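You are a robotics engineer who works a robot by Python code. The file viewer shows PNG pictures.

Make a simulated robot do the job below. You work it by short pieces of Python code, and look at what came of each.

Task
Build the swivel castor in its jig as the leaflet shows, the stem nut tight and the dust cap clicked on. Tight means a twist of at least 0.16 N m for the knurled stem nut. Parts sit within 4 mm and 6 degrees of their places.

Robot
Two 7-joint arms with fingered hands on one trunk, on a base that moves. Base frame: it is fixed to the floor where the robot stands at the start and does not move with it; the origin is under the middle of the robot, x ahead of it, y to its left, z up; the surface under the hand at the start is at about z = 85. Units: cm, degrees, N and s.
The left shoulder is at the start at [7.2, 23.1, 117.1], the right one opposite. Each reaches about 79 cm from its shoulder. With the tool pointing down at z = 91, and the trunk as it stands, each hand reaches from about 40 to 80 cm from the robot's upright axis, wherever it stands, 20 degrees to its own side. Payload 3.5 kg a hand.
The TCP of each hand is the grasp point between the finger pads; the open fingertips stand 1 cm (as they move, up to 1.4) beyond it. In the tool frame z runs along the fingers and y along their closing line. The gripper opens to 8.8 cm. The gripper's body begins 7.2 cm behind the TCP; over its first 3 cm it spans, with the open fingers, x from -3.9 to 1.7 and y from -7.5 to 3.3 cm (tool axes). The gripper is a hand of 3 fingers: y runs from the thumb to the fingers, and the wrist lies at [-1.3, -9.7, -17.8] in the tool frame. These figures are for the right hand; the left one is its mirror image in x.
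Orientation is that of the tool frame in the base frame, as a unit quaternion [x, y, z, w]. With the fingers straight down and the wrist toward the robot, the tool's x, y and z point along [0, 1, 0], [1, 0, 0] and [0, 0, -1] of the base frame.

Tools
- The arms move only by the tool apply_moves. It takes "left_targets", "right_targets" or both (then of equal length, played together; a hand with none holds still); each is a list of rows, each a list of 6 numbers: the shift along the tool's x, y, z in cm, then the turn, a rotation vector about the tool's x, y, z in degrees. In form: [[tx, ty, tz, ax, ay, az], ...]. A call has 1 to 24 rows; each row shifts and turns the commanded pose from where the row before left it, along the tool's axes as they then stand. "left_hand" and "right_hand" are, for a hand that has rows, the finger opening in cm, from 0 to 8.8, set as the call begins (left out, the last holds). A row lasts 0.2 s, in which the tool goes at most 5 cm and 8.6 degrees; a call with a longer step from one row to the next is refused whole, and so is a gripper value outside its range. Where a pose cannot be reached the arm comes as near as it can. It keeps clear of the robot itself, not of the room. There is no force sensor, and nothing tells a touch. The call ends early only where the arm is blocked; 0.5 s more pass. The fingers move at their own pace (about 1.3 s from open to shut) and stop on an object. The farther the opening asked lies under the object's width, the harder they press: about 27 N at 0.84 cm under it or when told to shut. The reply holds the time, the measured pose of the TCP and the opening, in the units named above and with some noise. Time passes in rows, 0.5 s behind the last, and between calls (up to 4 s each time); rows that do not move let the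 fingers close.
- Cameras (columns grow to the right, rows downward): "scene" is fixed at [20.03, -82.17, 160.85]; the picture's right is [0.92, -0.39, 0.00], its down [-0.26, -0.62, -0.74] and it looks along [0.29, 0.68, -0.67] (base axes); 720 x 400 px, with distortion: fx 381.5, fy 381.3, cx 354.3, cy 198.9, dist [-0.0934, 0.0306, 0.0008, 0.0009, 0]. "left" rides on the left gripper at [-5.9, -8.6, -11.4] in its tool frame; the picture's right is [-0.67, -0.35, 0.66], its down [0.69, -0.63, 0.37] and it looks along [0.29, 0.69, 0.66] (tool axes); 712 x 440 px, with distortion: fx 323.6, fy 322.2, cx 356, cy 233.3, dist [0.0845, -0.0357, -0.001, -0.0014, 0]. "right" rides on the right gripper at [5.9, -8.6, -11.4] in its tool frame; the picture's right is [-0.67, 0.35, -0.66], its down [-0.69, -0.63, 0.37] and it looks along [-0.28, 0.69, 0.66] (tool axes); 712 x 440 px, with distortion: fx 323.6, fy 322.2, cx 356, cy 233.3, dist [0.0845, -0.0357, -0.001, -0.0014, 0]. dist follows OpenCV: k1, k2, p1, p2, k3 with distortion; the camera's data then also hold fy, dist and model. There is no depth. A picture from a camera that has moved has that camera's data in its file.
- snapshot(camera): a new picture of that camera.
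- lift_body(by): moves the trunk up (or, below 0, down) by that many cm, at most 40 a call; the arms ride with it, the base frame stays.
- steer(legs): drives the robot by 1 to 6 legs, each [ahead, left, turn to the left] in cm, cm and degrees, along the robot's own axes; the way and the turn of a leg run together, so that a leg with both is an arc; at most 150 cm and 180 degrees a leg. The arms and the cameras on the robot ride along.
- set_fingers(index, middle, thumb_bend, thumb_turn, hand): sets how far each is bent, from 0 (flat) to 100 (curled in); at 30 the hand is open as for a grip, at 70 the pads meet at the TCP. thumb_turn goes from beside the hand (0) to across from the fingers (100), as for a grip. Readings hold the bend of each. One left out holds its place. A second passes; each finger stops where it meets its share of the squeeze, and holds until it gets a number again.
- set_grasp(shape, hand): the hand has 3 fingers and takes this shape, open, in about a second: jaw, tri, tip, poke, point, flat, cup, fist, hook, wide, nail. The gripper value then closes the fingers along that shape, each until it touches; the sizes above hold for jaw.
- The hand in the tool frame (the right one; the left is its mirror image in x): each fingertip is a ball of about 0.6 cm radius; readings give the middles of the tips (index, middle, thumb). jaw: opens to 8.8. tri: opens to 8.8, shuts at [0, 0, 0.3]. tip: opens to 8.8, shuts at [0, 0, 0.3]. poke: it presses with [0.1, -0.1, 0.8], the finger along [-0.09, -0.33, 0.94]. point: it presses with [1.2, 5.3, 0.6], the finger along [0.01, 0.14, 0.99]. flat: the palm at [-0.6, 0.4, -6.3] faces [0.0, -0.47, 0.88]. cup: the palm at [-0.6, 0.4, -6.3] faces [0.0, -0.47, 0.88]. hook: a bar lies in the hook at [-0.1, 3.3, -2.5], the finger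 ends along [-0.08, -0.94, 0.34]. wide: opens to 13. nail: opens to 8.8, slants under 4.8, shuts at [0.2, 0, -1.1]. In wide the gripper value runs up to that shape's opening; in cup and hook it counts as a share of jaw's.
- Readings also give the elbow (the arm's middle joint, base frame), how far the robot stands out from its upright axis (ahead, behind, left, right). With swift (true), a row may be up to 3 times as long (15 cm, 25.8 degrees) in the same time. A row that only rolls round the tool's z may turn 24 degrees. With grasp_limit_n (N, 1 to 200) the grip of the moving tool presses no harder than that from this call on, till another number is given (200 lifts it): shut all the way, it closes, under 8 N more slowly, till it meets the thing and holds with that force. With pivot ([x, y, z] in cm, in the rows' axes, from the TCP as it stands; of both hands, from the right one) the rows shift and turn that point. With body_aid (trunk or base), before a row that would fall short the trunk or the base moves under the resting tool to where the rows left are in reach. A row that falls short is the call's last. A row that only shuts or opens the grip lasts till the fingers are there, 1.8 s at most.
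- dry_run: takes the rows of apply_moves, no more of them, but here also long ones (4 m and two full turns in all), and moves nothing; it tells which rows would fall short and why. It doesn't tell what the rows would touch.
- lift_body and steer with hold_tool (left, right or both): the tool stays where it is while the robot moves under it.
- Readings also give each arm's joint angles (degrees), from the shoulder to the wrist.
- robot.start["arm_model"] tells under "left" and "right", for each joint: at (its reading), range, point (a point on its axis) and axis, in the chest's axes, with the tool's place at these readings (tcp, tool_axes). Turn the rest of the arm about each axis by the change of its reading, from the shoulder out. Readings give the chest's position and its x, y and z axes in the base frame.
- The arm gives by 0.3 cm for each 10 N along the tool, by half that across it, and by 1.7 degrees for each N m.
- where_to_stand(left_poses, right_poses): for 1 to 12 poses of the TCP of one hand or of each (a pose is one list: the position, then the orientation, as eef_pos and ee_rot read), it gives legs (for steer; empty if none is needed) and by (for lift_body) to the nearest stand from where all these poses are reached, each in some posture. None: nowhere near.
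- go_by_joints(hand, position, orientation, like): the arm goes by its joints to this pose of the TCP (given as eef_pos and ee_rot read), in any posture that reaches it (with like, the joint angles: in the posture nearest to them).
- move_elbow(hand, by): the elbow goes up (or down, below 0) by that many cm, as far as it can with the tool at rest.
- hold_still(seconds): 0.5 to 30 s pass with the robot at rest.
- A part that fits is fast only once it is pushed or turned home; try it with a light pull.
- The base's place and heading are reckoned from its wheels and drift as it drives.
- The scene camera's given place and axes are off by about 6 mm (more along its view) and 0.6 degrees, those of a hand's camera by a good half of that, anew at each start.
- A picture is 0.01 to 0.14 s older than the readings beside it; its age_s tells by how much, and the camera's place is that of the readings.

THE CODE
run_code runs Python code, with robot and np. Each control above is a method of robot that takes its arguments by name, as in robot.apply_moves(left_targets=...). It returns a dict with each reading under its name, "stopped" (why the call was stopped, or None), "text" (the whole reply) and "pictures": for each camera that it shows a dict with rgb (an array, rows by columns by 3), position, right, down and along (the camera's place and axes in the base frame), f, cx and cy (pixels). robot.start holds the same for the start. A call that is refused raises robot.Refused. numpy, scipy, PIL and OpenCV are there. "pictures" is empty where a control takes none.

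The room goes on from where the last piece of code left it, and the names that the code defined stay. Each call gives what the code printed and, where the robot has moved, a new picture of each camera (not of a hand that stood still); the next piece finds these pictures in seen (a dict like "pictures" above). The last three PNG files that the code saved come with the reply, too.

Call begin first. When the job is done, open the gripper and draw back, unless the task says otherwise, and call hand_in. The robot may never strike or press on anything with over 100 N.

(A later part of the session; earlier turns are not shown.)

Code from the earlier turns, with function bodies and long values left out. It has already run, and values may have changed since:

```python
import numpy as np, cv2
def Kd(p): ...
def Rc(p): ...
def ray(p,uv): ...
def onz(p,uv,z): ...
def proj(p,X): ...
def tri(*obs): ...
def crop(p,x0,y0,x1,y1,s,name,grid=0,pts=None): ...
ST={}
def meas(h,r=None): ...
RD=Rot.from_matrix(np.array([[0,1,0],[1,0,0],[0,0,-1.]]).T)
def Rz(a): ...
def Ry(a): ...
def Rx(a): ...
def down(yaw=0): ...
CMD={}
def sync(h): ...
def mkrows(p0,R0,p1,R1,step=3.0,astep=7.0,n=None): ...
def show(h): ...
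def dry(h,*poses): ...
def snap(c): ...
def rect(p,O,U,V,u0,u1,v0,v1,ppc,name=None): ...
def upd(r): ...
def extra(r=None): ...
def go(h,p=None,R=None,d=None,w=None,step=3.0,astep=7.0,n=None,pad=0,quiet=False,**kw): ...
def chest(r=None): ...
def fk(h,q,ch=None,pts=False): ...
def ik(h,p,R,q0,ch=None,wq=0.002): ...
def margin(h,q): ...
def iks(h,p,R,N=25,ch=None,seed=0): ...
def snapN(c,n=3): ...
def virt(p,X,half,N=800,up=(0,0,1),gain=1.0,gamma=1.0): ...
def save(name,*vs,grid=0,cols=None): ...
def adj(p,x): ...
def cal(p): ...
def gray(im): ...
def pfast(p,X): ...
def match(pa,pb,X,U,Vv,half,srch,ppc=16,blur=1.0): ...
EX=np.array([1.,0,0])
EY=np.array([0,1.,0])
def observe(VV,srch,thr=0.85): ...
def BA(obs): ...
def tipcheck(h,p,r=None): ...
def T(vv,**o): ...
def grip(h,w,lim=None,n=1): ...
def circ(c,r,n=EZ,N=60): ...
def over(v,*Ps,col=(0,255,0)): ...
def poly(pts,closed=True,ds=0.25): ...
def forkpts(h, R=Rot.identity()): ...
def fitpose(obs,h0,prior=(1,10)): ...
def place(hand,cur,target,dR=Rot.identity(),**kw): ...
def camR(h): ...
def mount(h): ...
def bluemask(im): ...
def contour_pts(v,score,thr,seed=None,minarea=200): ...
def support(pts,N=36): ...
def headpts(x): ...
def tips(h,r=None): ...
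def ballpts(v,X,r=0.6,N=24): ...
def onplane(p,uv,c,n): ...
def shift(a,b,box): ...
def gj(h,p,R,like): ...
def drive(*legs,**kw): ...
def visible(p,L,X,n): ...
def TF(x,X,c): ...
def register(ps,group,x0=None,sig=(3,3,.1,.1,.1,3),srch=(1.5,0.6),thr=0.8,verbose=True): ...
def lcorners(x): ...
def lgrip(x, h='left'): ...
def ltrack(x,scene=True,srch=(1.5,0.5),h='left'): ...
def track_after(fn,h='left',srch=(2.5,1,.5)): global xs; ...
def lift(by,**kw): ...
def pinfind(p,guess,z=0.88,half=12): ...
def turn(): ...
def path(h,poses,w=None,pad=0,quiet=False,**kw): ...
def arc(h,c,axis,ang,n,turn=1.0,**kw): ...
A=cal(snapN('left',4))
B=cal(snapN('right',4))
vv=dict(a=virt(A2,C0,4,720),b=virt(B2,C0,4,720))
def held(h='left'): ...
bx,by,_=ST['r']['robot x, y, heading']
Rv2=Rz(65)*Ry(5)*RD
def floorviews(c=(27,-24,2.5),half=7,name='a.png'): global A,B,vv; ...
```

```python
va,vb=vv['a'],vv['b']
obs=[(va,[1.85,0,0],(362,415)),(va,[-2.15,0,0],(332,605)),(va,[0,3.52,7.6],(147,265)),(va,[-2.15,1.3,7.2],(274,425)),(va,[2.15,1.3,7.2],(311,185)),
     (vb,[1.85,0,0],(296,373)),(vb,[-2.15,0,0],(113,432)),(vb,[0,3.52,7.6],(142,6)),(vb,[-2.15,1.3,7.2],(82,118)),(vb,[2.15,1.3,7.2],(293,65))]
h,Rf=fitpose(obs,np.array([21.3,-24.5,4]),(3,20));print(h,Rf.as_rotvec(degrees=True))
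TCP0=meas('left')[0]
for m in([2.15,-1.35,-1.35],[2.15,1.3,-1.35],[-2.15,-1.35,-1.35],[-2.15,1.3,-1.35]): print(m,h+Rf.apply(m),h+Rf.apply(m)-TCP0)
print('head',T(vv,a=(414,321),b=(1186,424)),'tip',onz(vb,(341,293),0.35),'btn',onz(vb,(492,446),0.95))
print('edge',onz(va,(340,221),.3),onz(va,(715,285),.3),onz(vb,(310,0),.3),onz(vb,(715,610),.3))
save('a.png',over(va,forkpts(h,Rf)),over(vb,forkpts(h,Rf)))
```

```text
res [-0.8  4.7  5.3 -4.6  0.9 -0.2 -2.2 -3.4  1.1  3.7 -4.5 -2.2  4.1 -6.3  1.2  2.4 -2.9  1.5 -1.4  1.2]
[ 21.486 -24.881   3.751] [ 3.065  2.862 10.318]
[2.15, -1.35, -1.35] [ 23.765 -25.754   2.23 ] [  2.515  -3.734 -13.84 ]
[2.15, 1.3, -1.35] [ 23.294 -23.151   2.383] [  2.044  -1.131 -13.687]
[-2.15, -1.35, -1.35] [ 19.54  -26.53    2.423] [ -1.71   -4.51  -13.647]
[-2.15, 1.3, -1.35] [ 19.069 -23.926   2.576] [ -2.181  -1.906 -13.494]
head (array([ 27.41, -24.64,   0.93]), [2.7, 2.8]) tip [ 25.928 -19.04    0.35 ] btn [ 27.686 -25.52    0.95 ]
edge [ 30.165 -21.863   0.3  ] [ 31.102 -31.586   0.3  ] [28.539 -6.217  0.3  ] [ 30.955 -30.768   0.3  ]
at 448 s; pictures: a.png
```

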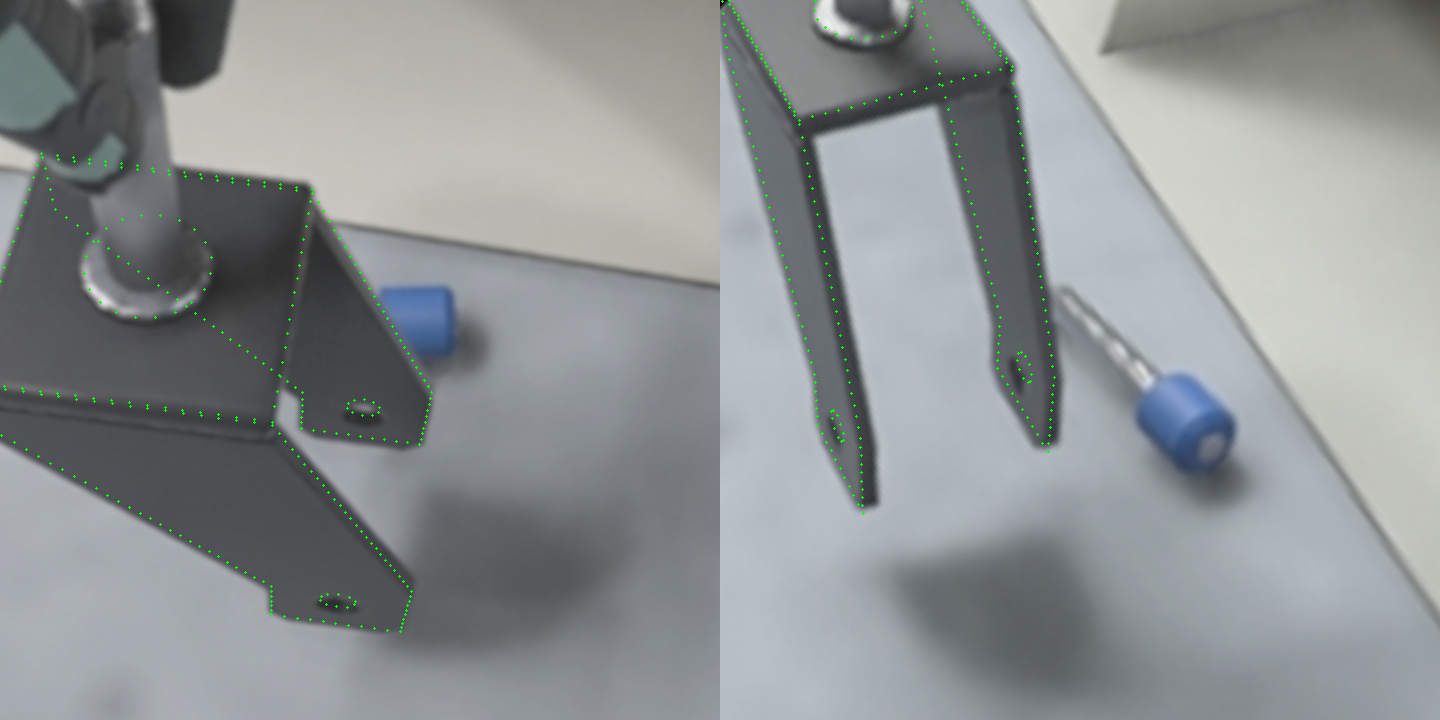

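```python
CMD['left']=(CMD['left'][0]+np.array([-0.22,-0.02,0.05]),CMD['left'][1])
go('left',[22.8,-22.1,14.05],step=0.5,pad=1)
go('left',[26.3,-21.7,14.05],step=0.25,pad=2);held()
floorviews((28.5,-23.5,1.5),6)
```

```text
left t 449.8 pos [ 22.78 -22.05  14.12] err [-0.02  0.05  0.07] rerr [-0.1  0.2  0. ] w 0.24 J [8.4, 11.1, 0.8, 53.6, -35.1, 8.6, 40.9]
left t 453.3 pos [ 26.38 -21.6   14.06] err [0.08 0.1  0.01] rerr [-0.5 -0.2  0. ] w 0.13 J [12.9, 13.6, -1.9, 51.2, -33.1, 6.6, 43.9]
   tips [[-0.55, 0.79, 0.27], [0.95, 0.42, 0.32], [-0.13, -0.74, 0.26]] w 0.13
at 453 s; pictures: scene, left, a.png
```

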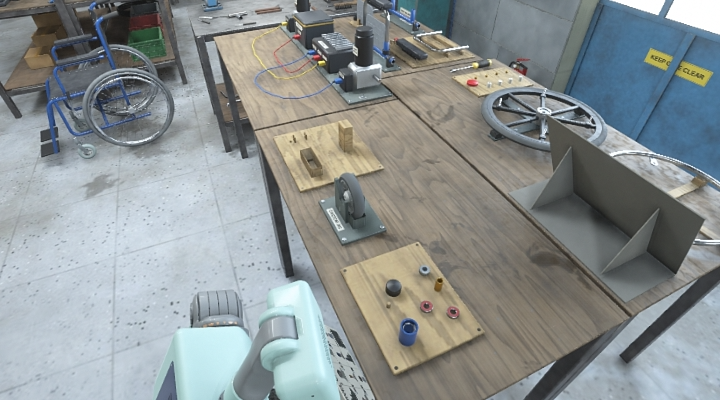

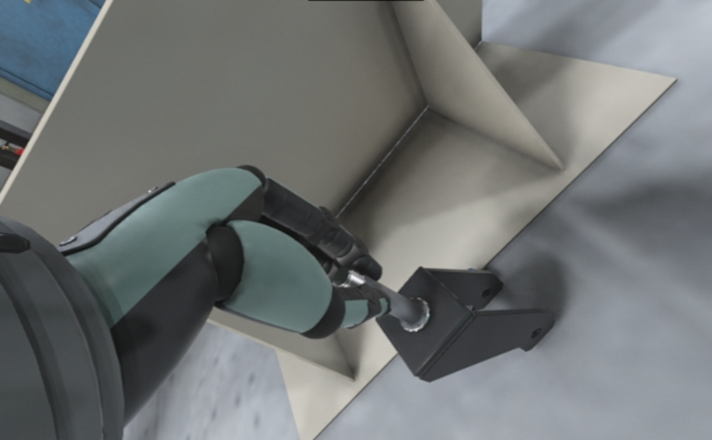

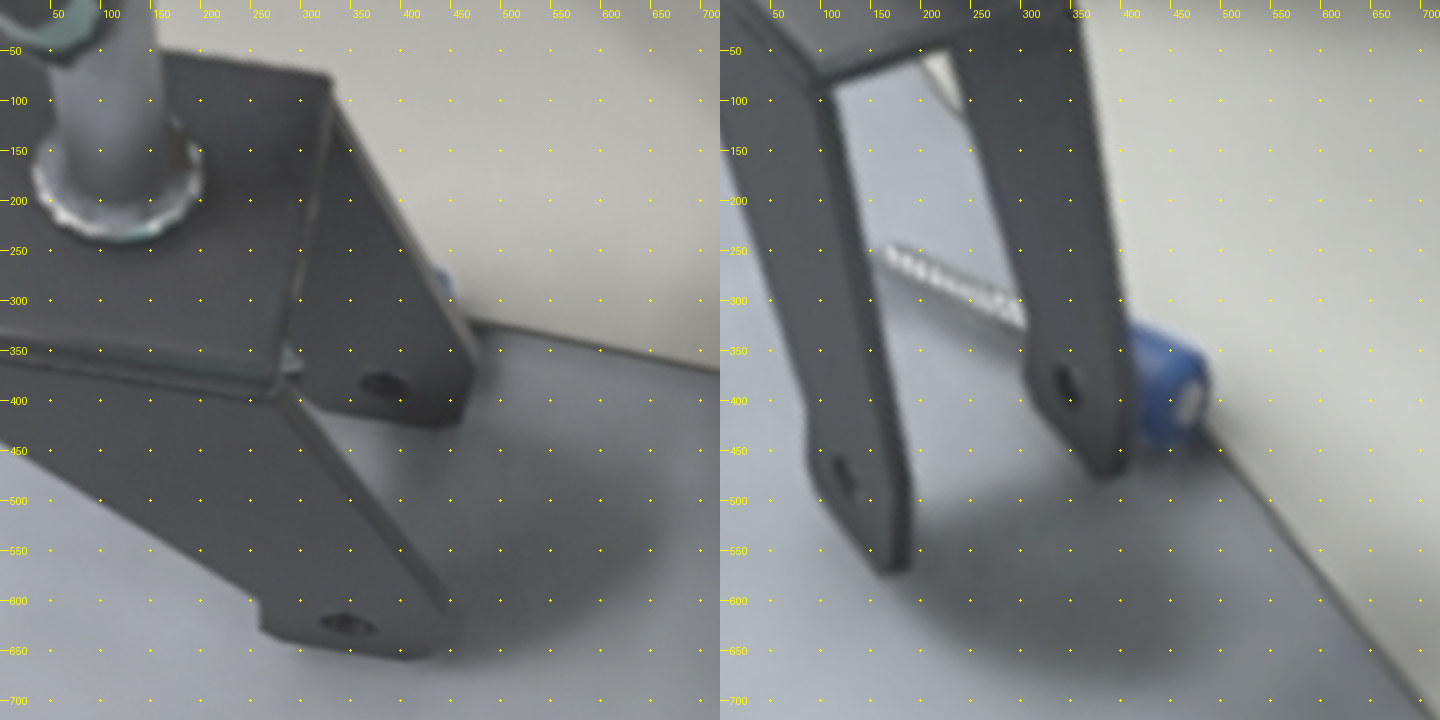

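```python
go('left',d=[0.8,0.08,0],step=0.2,pad=1);held()
B_=cal(snapN('right',2));v1=virt(B_,(29,-23.5,1.5),5,720,gamma=.75)
go('left',d=[0.7,0.07,0.75],step=0.15,pad=1);held()
floorviews((29,-23.5,1.5),5)
save('b.png',v1,vv['b'],grid=50)
```

```text
left t 455.2 pos [ 27.14 -21.74  14.23] err [ 0.04 -0.12  0.18] rerr [-0.2 -0.1  0.2] w 0.12 J [13.7, 14.2, -2.8, 51.2, -32.4, 5.6, 44.9]
   tips [[-0.54, 0.71, 0.32], [1.03, 0.52, 0.28], [-0.01, -0.77, 0.34]] w 0.12
left t 457.5 pos [ 27.9  -21.62  14.86] err [ 0.1  -0.07  0.06] rerr [-0.2 -0.1  0.2] w 0.12 J [13.0, 16.0, -5.8, 54.4, -30.5, 2.4, 47.7]
   tips [[-0.54, 0.71, 0.32], [1.03, 0.52, 0.28], [-0.01, -0.77, 0.34]] w 0.12
at 458 s; pictures: scene, left, a.png, b.png
```

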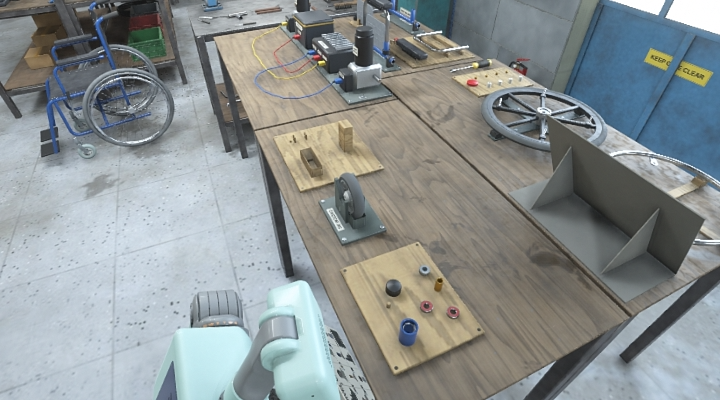

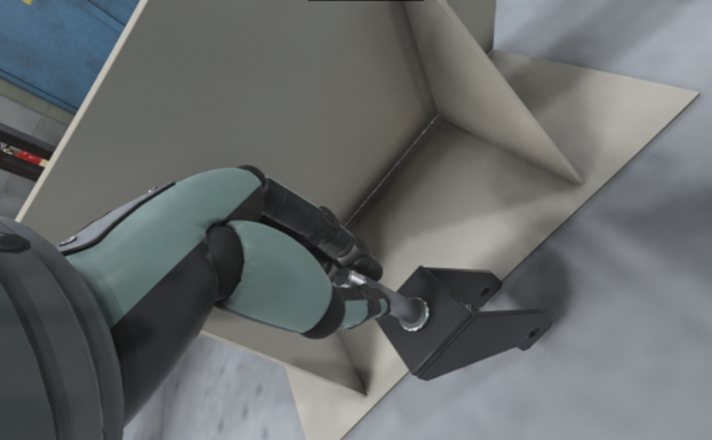

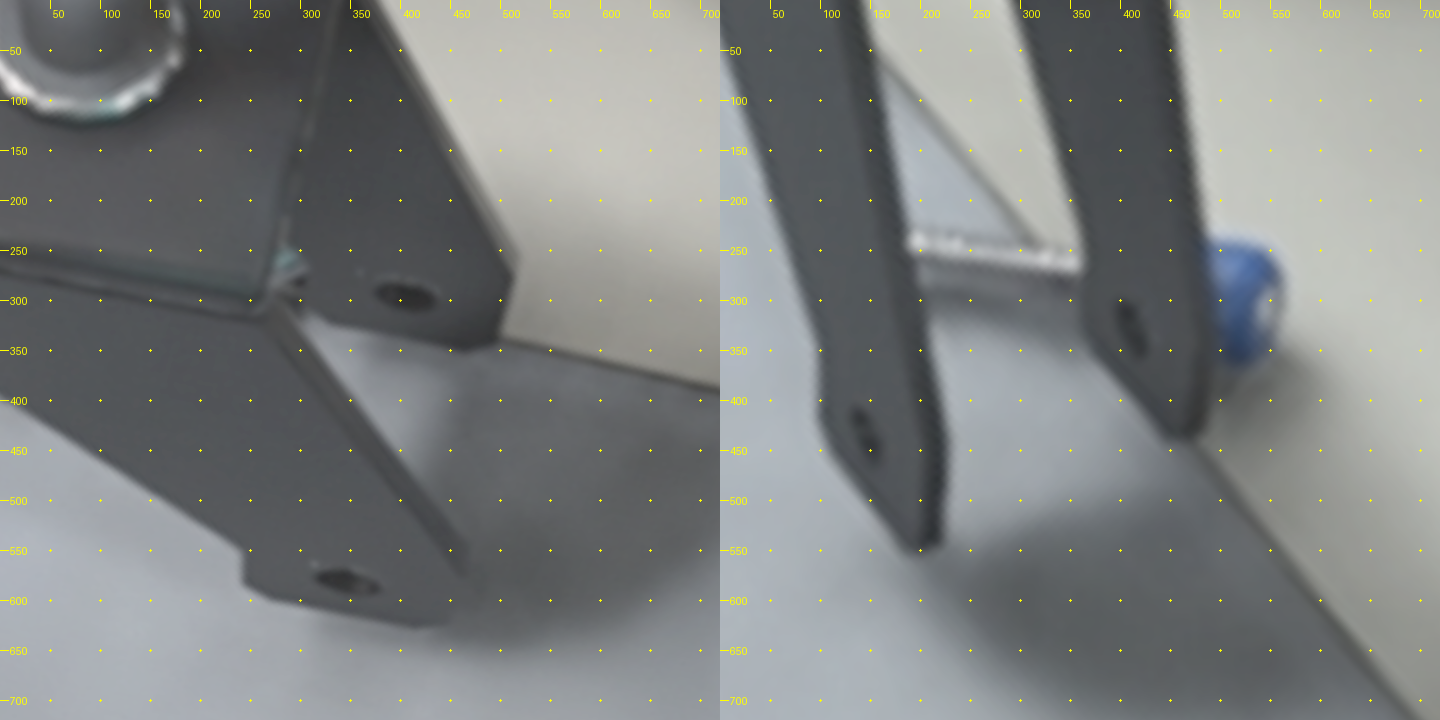

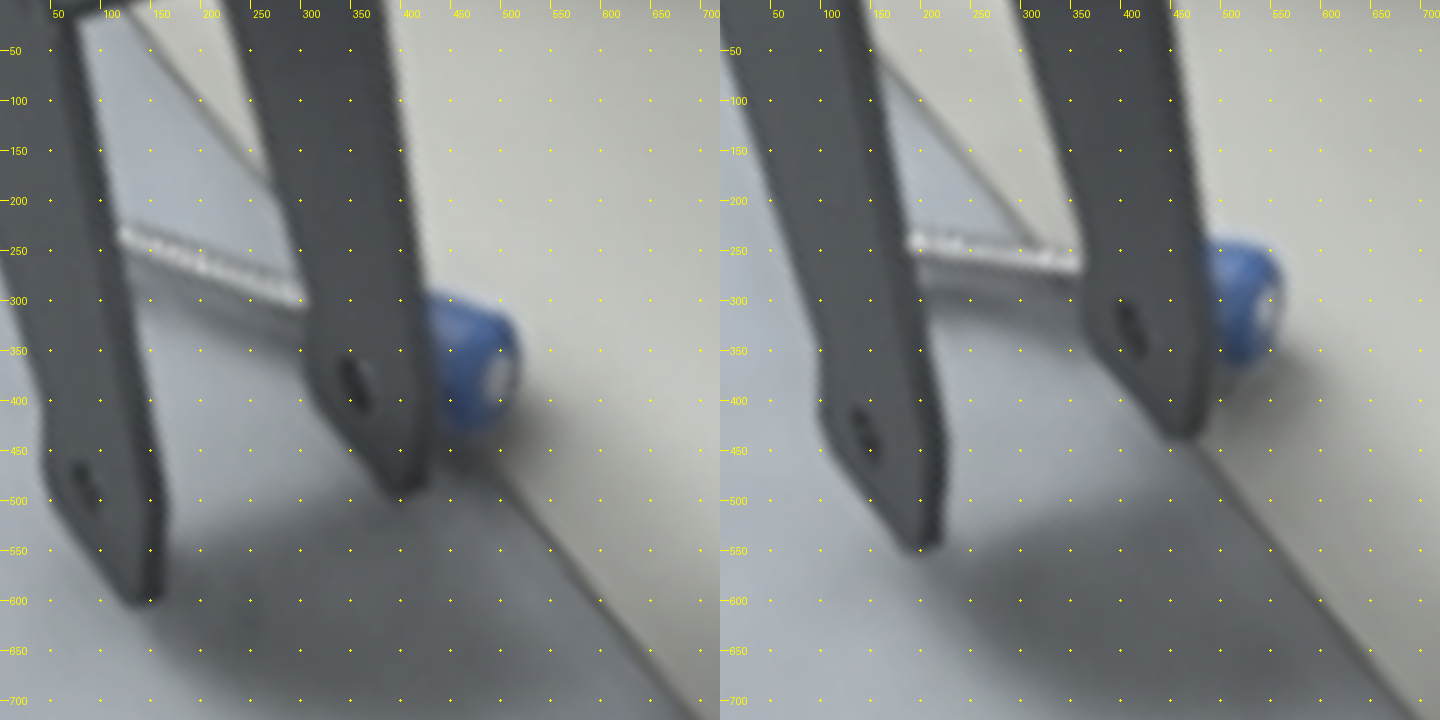

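```python
go('left',d=[-0.3,-1.0,0.2],step=0.25,quiet=True)
go('left',d=[-3,-1.0,2.5],step=0.5,pad=2);held()
floorviews((29.5,-22,1),6)
def topview(p,c,half,z,ppc=40):
    return rect(p,[c[0],c[1],z],-EY,-EX,-half,half,-half,half,ppc)
save('b.png',topview(A,(30,-22),8,0.6),topview(B,(30,-22),8,0.6),grid=40)
```

```text
left t 461.1 pos [ 24.66 -23.53  17.67] err [0.16 0.02 0.17] rerr [-0.2 -0.1  0.2] w 0.12 J [3.6, 16.3, -9.0, 69.3, -27.7, -4.9, 49.2]
   tips [[-0.54, 0.71, 0.32], [1.03, 0.52, 0.28], [-0.01, -0.77, 0.34]] w 0.12
at 461 s; pictures: scene, left, a.png, b.png
```

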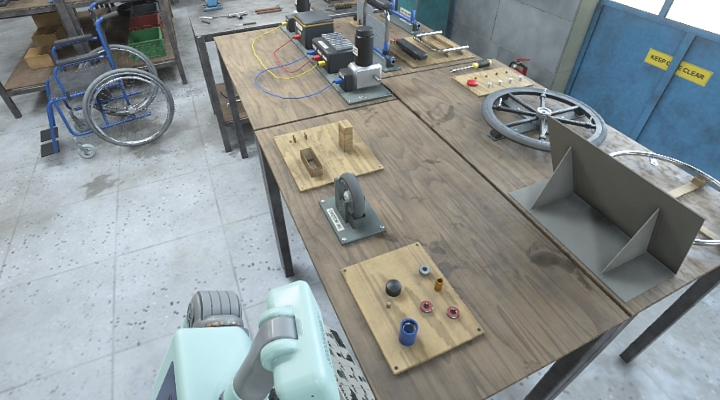

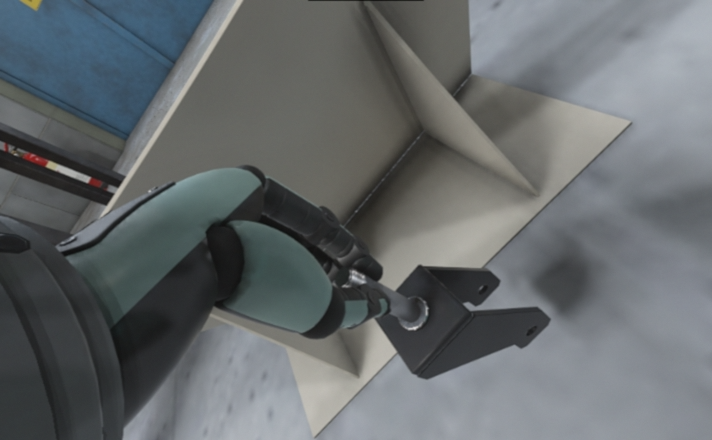

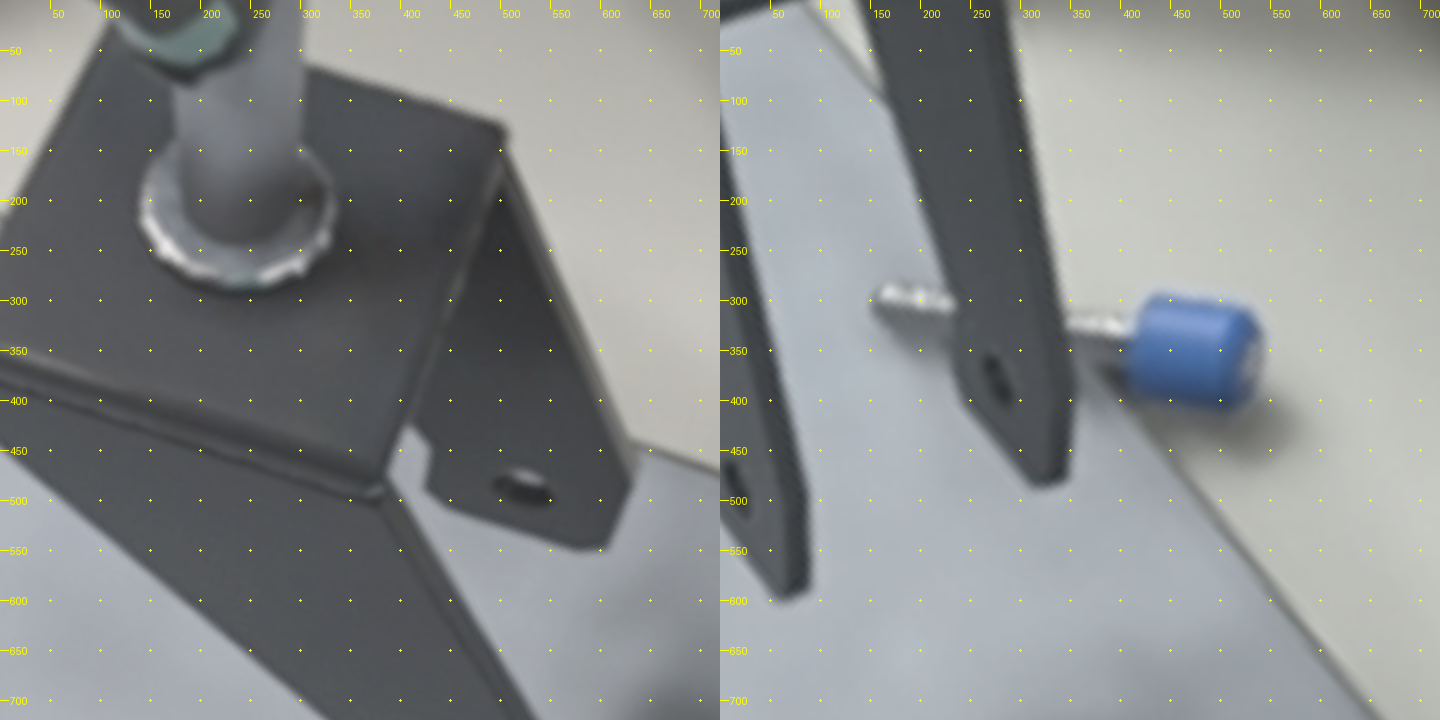

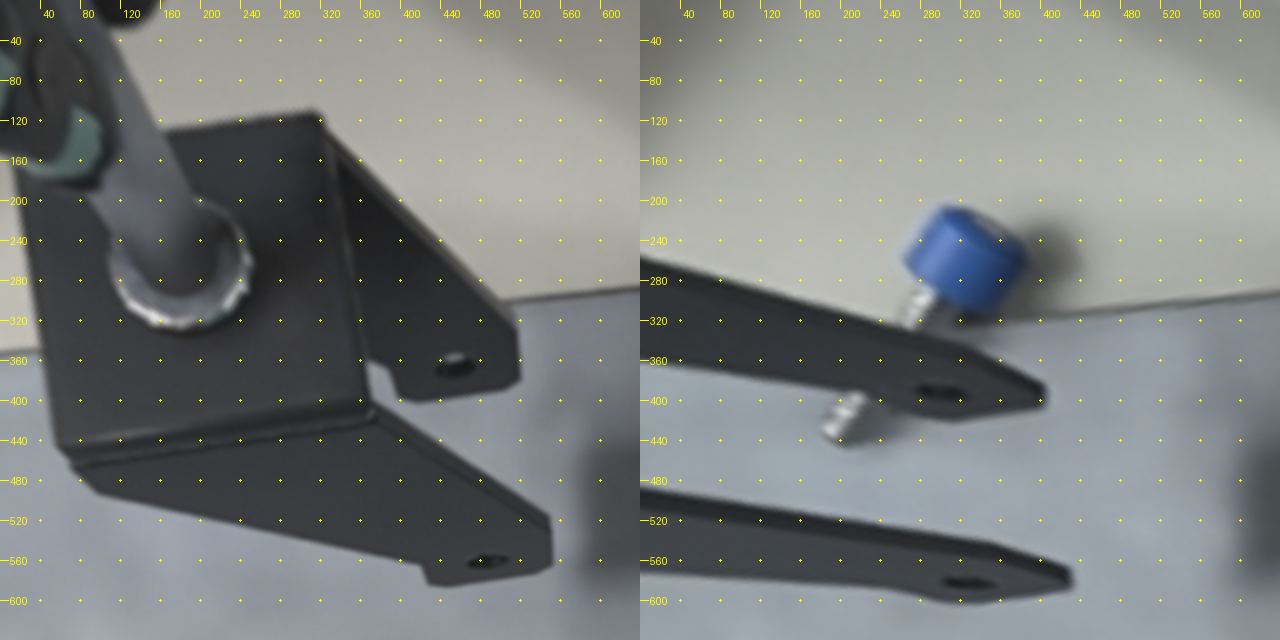

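```python
print(onz(vv['b'],(475,352),1.15),onz(vv['b'],(153,305),0.35))
apex=np.array([24.85,-16.85,0]);offP=np.array([2.28,-2.43,-13.76])
def padpose(ang,back,zb=0.6,rad=8.75):
    a=np.radians(ang);er=np.array([np.cos(a),np.sin(a),0]);et=np.array([-np.sin(a),np.cos(a),0])
    P_=apex+rad*er-back*et+[0,0,zb];yaw=ang+90-10-5
    return P_-Rz(yaw).apply(offP),down(yaw)
p1,R1=padpose(-42,2.0);print(p1)
poses=[padpose(a,0.88) for a in np.arange(-42,-4,1.6)]
dry('left',(p1+[0,0,3],R1),(p1,R1),*poses[::3])
```

```text
[ 31.278 -22.708   1.15 ] [ 26.978 -18.707   0.35 ]
[ 26.779 -23.395  14.36 ]
every row is in reach
left fingertips at the last pose, as now bent (base frame): [[31.2, -19.6, 14.2], [29.6, -19.2, 14.2], [30.0, -20.8, 14.2]]
at 461 s; pictures: scene
```

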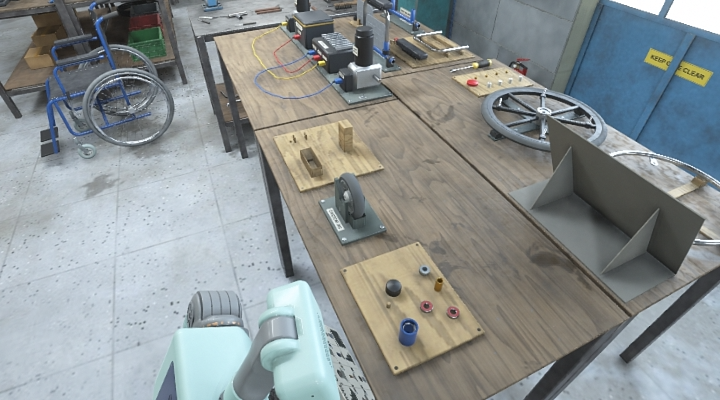

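```python
def padpose(ang,back,zb=0.6,rad=8.75):
    a=np.radians(ang);er=np.array([np.cos(a),np.sin(a),0]);et=np.array([-np.sin(a),np.cos(a),0])
    P_=apex+rad*er-back*et+[0,0,zb];yaw=min(ang+90-10-5,50)
    return P_-Rz(yaw).apply(offP),down(yaw)
CMD['left']=(CMD['left'][0]+np.array([0.1,-0.02,0.1]),CMD['left'][1])
go('left',p1+[0,0,3],R1,step=0.6,astep=3,pad=2,quiet=True)
go('left',p1,R1,step=0.5,pad=2)
B_=cal(snapN('right',2));v1=virt(B_,(30.5,-21,1),6,720,gamma=.75)
path('left',[padpose(-42,b) for b in(1.7,1.4,1.1)]+[padpose(a,0.88) for a in np.arange(-42,-23,1.3)],pad=1);held()
floorviews((30.5,-21,1),6)
save('b.png',v1,vv['b'],grid=50)
```

```text
left t 466.2 pos [ 26.69 -23.32  14.46] err [-0.09  0.07  0.1 ] rerr [-0.2  0.1 -0.2] w 0.0 J [13.5, 10.9, -12.1, 55.8, -56.5, -30.5, 116.6]
left t 470.1 pos [ 28.93 -21.33  14.48] err [-0.24  0.04  0.12] rerr [-0.4  0.   0.1] w 0.12 J [18.9, 7.3, -4.2, 51.7, -48.0, -38.4, 119.7]
   tips [[-0.32, 0.82, 0.28], [1.0, 0.49, 0.4], [-0.11, -0.85, 0.25]] w 0.12
at 470 s; pictures: scene, left, a.png, b.png
```

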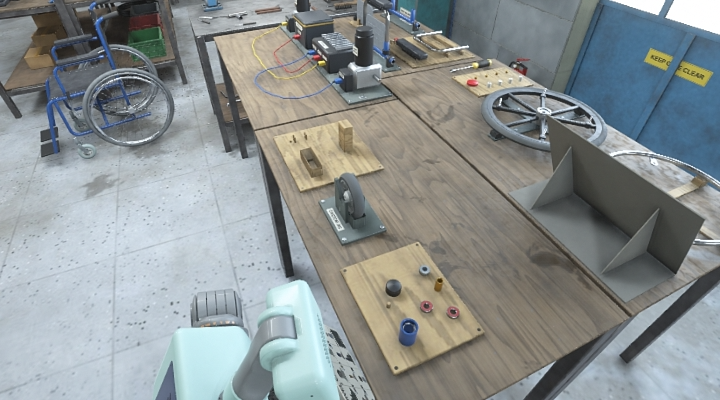

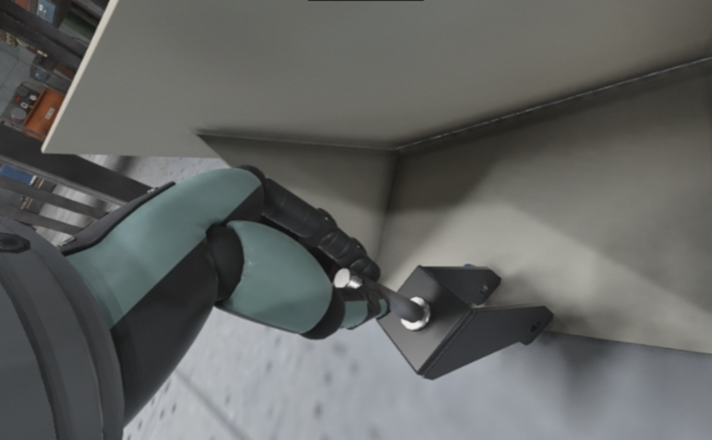

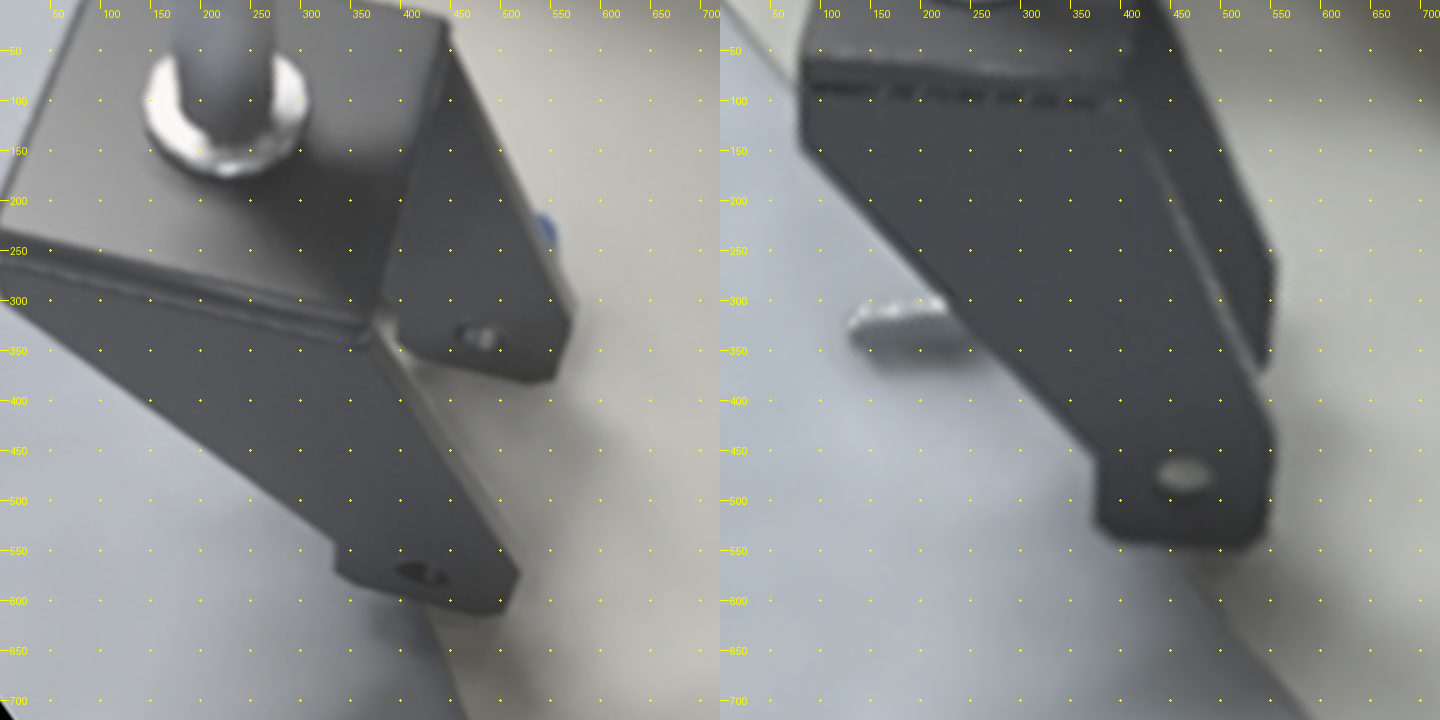

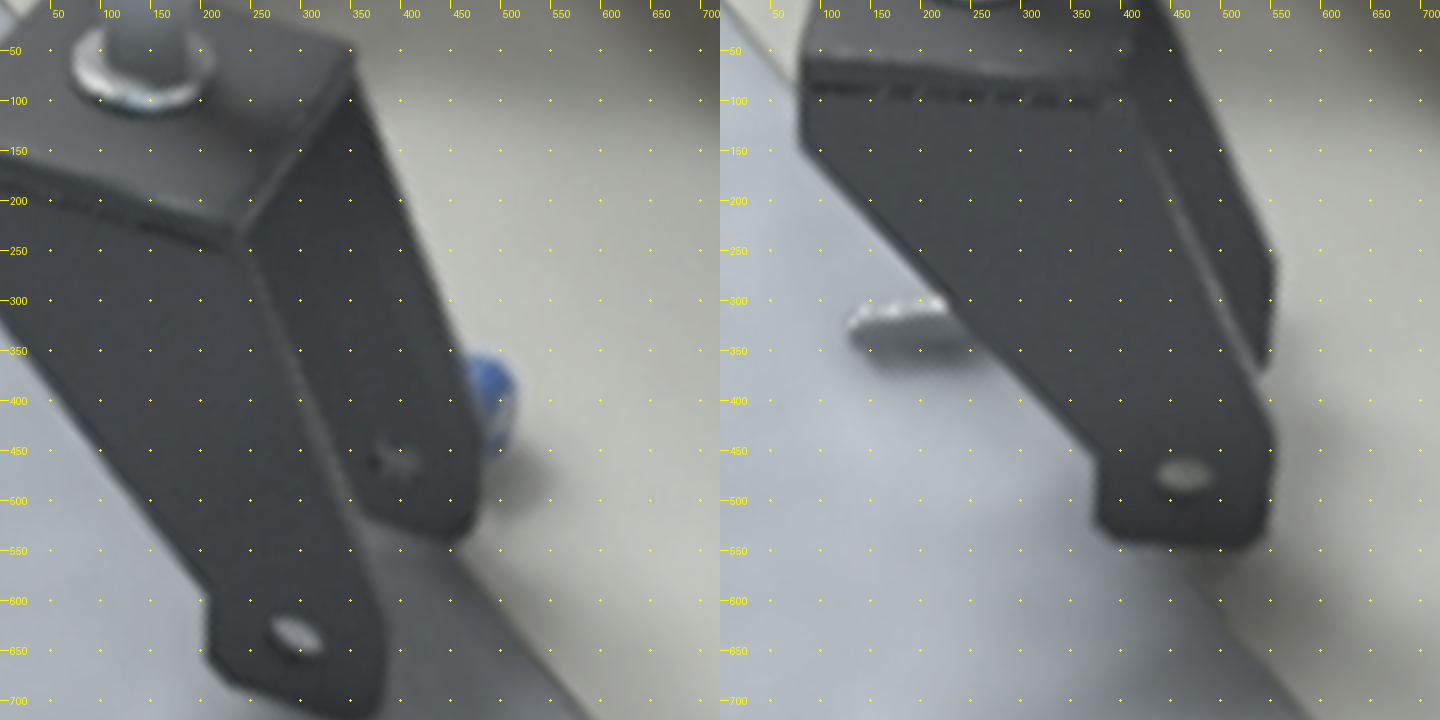

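```python
print('tip',onz(vv['b'],(130,330),0.35))
path('left',[padpose(a,0.88,rad=8.5) for a in np.arange(-23,-9,1.3)],pad=1);held()
go('left',d=[-0.2,-0.6,0.3],step=0.25,quiet=True)
go('left',d=[-2,0,3],step=0.5,quiet=True)
go('left',[22,-17,18],down(0),step=0.7,astep=4,pad=2);held()
floorviews((30,-18,1),6)
save('b.png',topview(A,(30,-19),8,0.6),topview(B,(30,-19),8,0.6),grid=40)
```

```text
tip [ 27.463 -18.064   0.35 ]
left t 472.7 pos [ 29.69 -19.28  14.53] err [-0.05  0.1   0.17] rerr [-0.4 -0.1 -0.1] w 0.09 J [19.8, 9.3, -3.5, 50.5, -46.3, -36.4, 118.0]
   tips [[-0.32, 0.82, 0.28], [1.0, 0.49, 0.4], [0.12, -0.83, 0.37]] w 0.09
left t 479.2 pos [ 21.94 -17.13  18.23] err [-0.06 -0.13  0.23] rerr [-0.1  0.1  0.3] w 0.04 J [3.8, 32.8, -24.7, 66.6, -92.3, -11.9, 138.4]
   tips [[-0.36, 0.69, 0.31], [1.0, 0.49, 0.4], [-0.01, -0.91, 0.35]] w 0.04
at 479 s; pictures: scene, left, a.png, b.png
```

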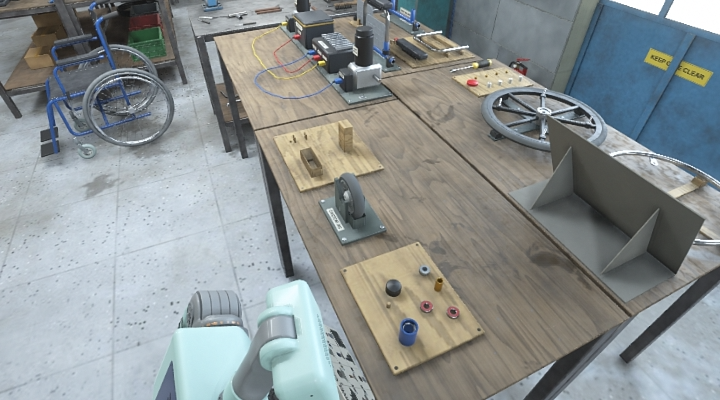

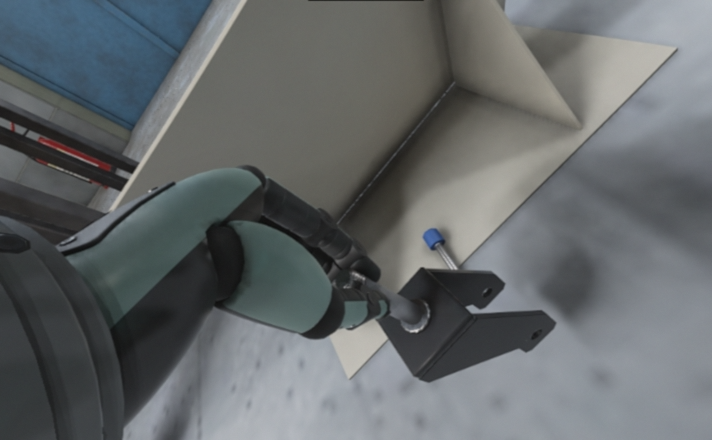

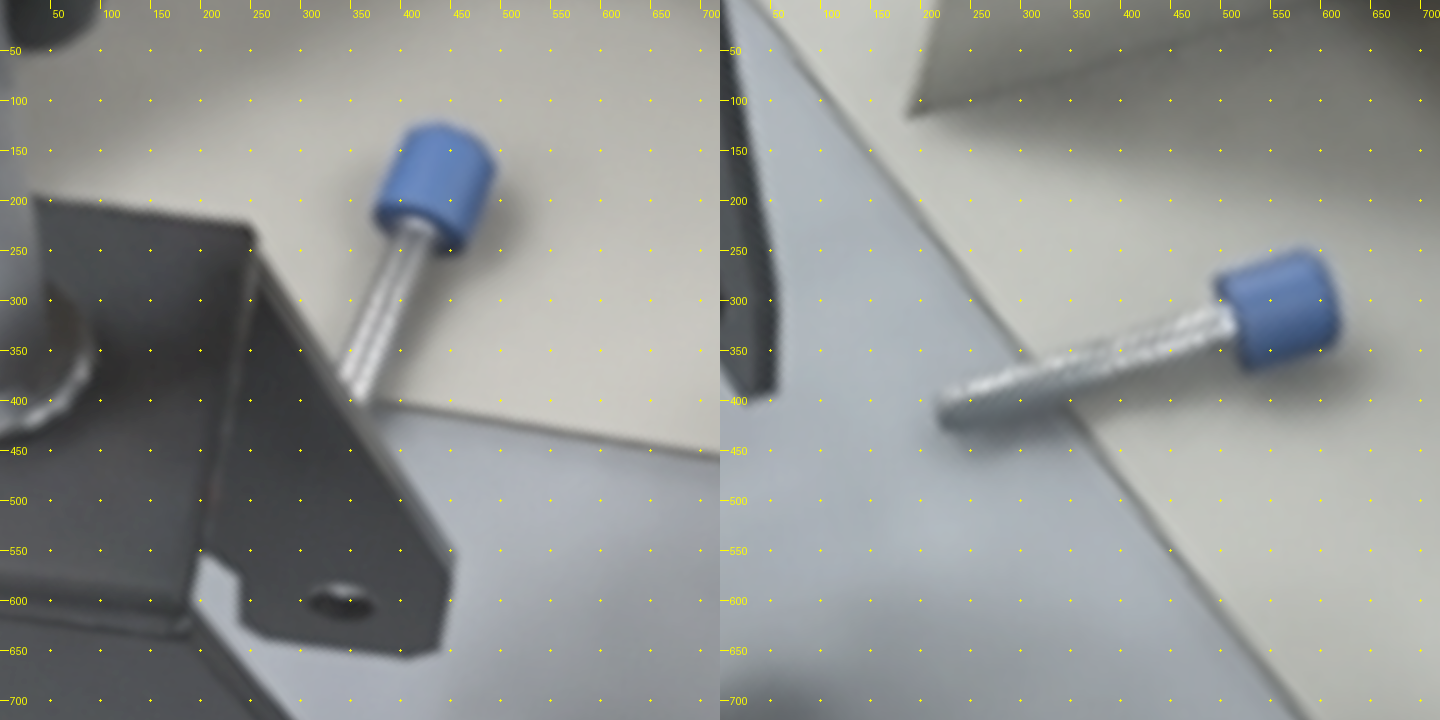

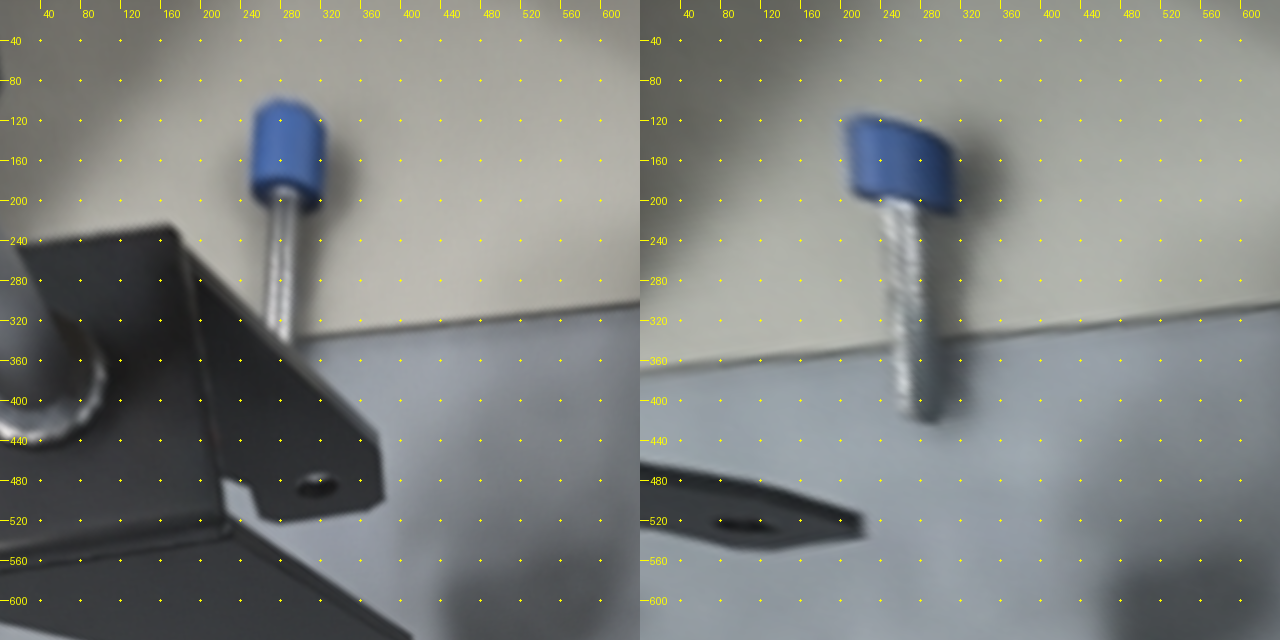

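```python
CMD['left']=(CMD['left'][0]+np.array([-0.08,0,0.12]),CMD['left'][1])
dry('left',([24.2,-15.7,16],down(-4)),([24.2,-15.7,14.05],down(-4)),([27.2,-15.7,14.05],down(-4)),([23,-16,20],down(-4)))
go('left',[24.2,-15.7,16],down(-4),step=0.7,quiet=True)
go('left',[24.2,-15.7,14.05],step=0.5,pad=1)
go('left',[27.1,-15.7,14.05],step=0.25,pad=1)
go('left',[25.5,-15.7,14.3],step=0.4,quiet=True)
go('left',[22,-15,19],step=0.8,pad=1);held()
floorviews((31,-18,1),6)
save('b.png',topview(A,(31,-19),8,0.6),topview(B,(31,-19),8,0.6),grid=40)
```

```text
left hand would fall short: row 2, 3 (row 2: joint 7 at its end (1 is at the shoulder); short by 0.7 cm and 0.0 degrees; another posture of the arm reaches the last pose; with body_aid the robot looks for a place from which the rows are in reach)
left fingertips at the last pose, as now bent (base frame): [[23.7, -16.4, 19.7], [23.6, -15.0, 19.6], [22.2, -15.9, 19.7]]
!! left hand out of reach, approached as far as the arm can row 4 (row 4: joint 7 at its end (1 is at the shoulder); short by 0.4 cm and 0.0 degrees)
>> left hand out of reach, approached as far as the arm can: row 4 (row 4: joint 7 at its end (1 is at the shoulder); short by 0.4 cm and 0.0 degrees)
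left t 481.5 pos [ 24.33 -15.68  14.71] err [0.13 0.02 0.66] rerr [-0.3 -0.2 -0.1] w 0.04 J [22.7, 39.5, -58.9, 47.4, -91.9, -28.6, 173.2]
Traceback (most recent call last):
  File "code85", line 5, in <module>
    go('left',[24.2,-15.7,14.05],step=0.5,pad=1)
    ~~^^^^^^^^^^^^^^^^^^^^^^^^^^^^^^^^^^^^^^^^^^
RuntimeError: move fell short
at 482 s; pictures: scene, left
```

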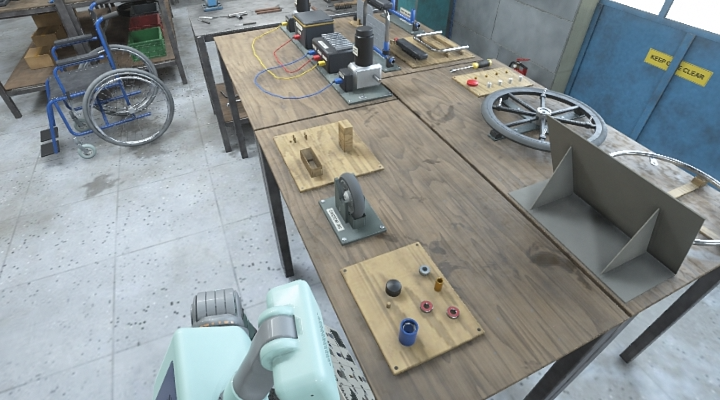

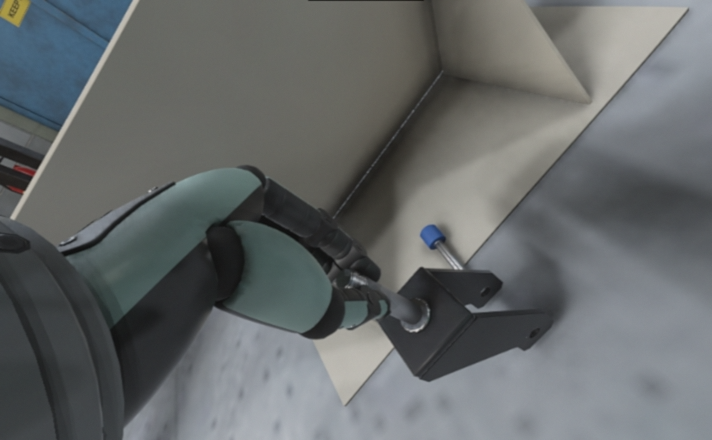

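```python
def reach(h,*poses):
    p0,R0=CMD[h];rows=[]
    for p1,R1 in poses:
        p1=np.array(p1,float);rows+=mkrows(p0,R0,p1,R1,n=1);p0,R0=p1,R1
    t=robot.dry_run(**{h+'_targets':rows})['text'].split('\n')[0]
    if 'every row' not in t: print(t);return False
    return True
Ry_=down(-25)
ps=[([25,-14.7,16],Ry_),([25.3,-14.7,14.05],Ry_),([28.1,-14.7,14.05],Ry_),([26.5,-14.7,14.3],Ry_),([24,-15,20],Ry_)]
if reach('left',*ps):
    go('left',*ps[0],step=0.5,astep=3,pad=2,quiet=True)
    go('left',*ps[1],step=0.5,pad=1)
    go('left',*ps[2],step=0.25,pad=1)
    go('left',*ps[3],step=0.4,quiet=True)
    go('left',*ps[4],step=0.8,pad=1);held()
    floorviews((31,-18,1),6)
    save('b.png',topview(A,(31,-19),8,0.6),topview(B,(31,-19),8,0.6),grid=40)
```

```text
left hand would fall short: row 1, 2, 3, 4, 5 (row 1: joint 7 at its end (1 is at the shoulder); short by 1.6 cm and 20.0 degrees; another posture of the arm reaches the last pose; with body_aid the robot looks for a place from which the rows are in reach)
at 482 s; pictures: scene
```

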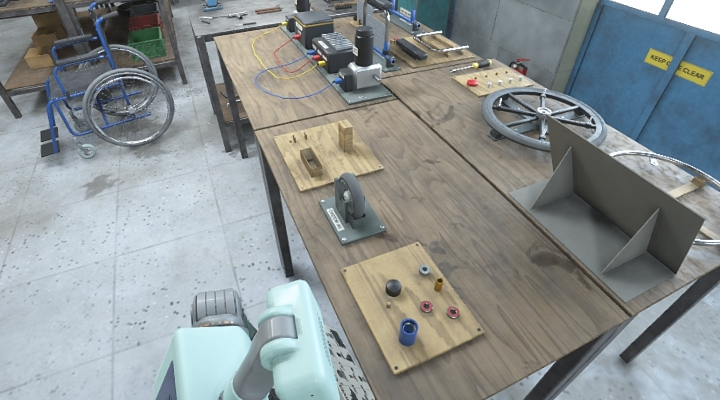

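```python
for yaw in(5,15,25):
    Ry_=down(yaw);o=Rz(yaw).apply(offP)
    ps=[([24.5,-16.5,18],Ry_),([26.5-o[0],-17.85-o[1],17],Ry_),([26.5-o[0],-17.85-o[1],14.05],Ry_),([29.2-o[0],-17.85-o[1],14.05],Ry_),([27-o[0],-17.85-o[1],14.3],Ry_),([24,-17,20],Ry_)]
    print(yaw,reach('left',*ps))
```

```text
5 True
15 True
25 True
at 482 s; pictures: scene
```

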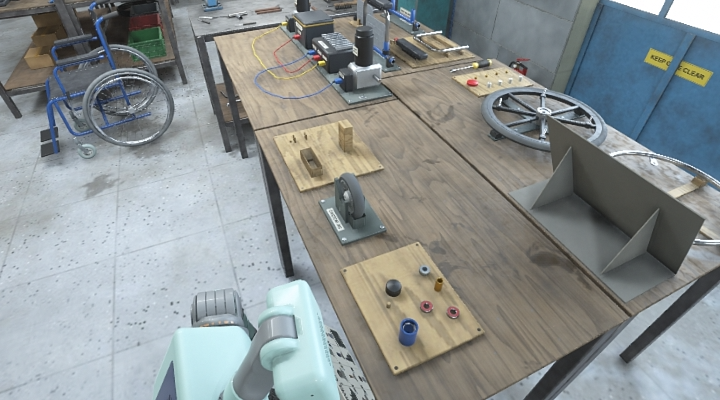

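```python
Ry_=down(8);o=Rz(8).apply(offP)
ps=[([24.0,-16.3,17],Ry_),([26.5-o[0],-17.85-o[1],14.05],Ry_),([29.1-o[0],-17.85-o[1],14.05],Ry_),([27.5-o[0],-17.85-o[1],14.3],Ry_),([23,-15,20],down(15))]
if reach('left',*ps):
    go('left',*ps[0],step=0.5,astep=3,pad=2,quiet=True)
    go('left',*ps[1],step=0.5,pad=1)
    go('left',*ps[2],step=0.25,pad=1)
    go('left',*ps[3],step=0.4,quiet=True)
    go('left',*ps[4],step=0.8,pad=1);held()
    floorviews((31,-18,1),6)
    save('b.png',topview(A,(31,-19),8,0.6),topview(B,(31,-19),8,0.6),grid=40)
```

```text
left t 484.8 pos [ 23.85 -15.83  14.13] err [-0.05 -0.07  0.08] rerr [ 0.6  0.2 -0.1] w 0.05 J [19.6, 34.8, -49.6, 47.6, -78.4, -28.0, 160.4]
left t 487.4 pos [ 26.46 -15.7   14.16] err [-0.04  0.06  0.11] rerr [ 0.7  0.5 -0.3] w 0.09 J [22.4, 34.7, -49.0, 46.2, -77.0, -25.2, 157.8]
left t 490.6 pos [ 22.78 -15.14  19.98] err [-0.22 -0.14 -0.02] rerr [0.7 0.3 0.2] w 0.08 J [7.2, 42.8, -39.7, 74.4, -46.8, -33.2, 130.3]
   tips [[-0.36, 0.69, 0.31], [0.99, 0.57, 0.41], [0.05, -0.91, 0.32]] w 0.08
at 491 s; pictures: scene, left, a.png, b.png
```

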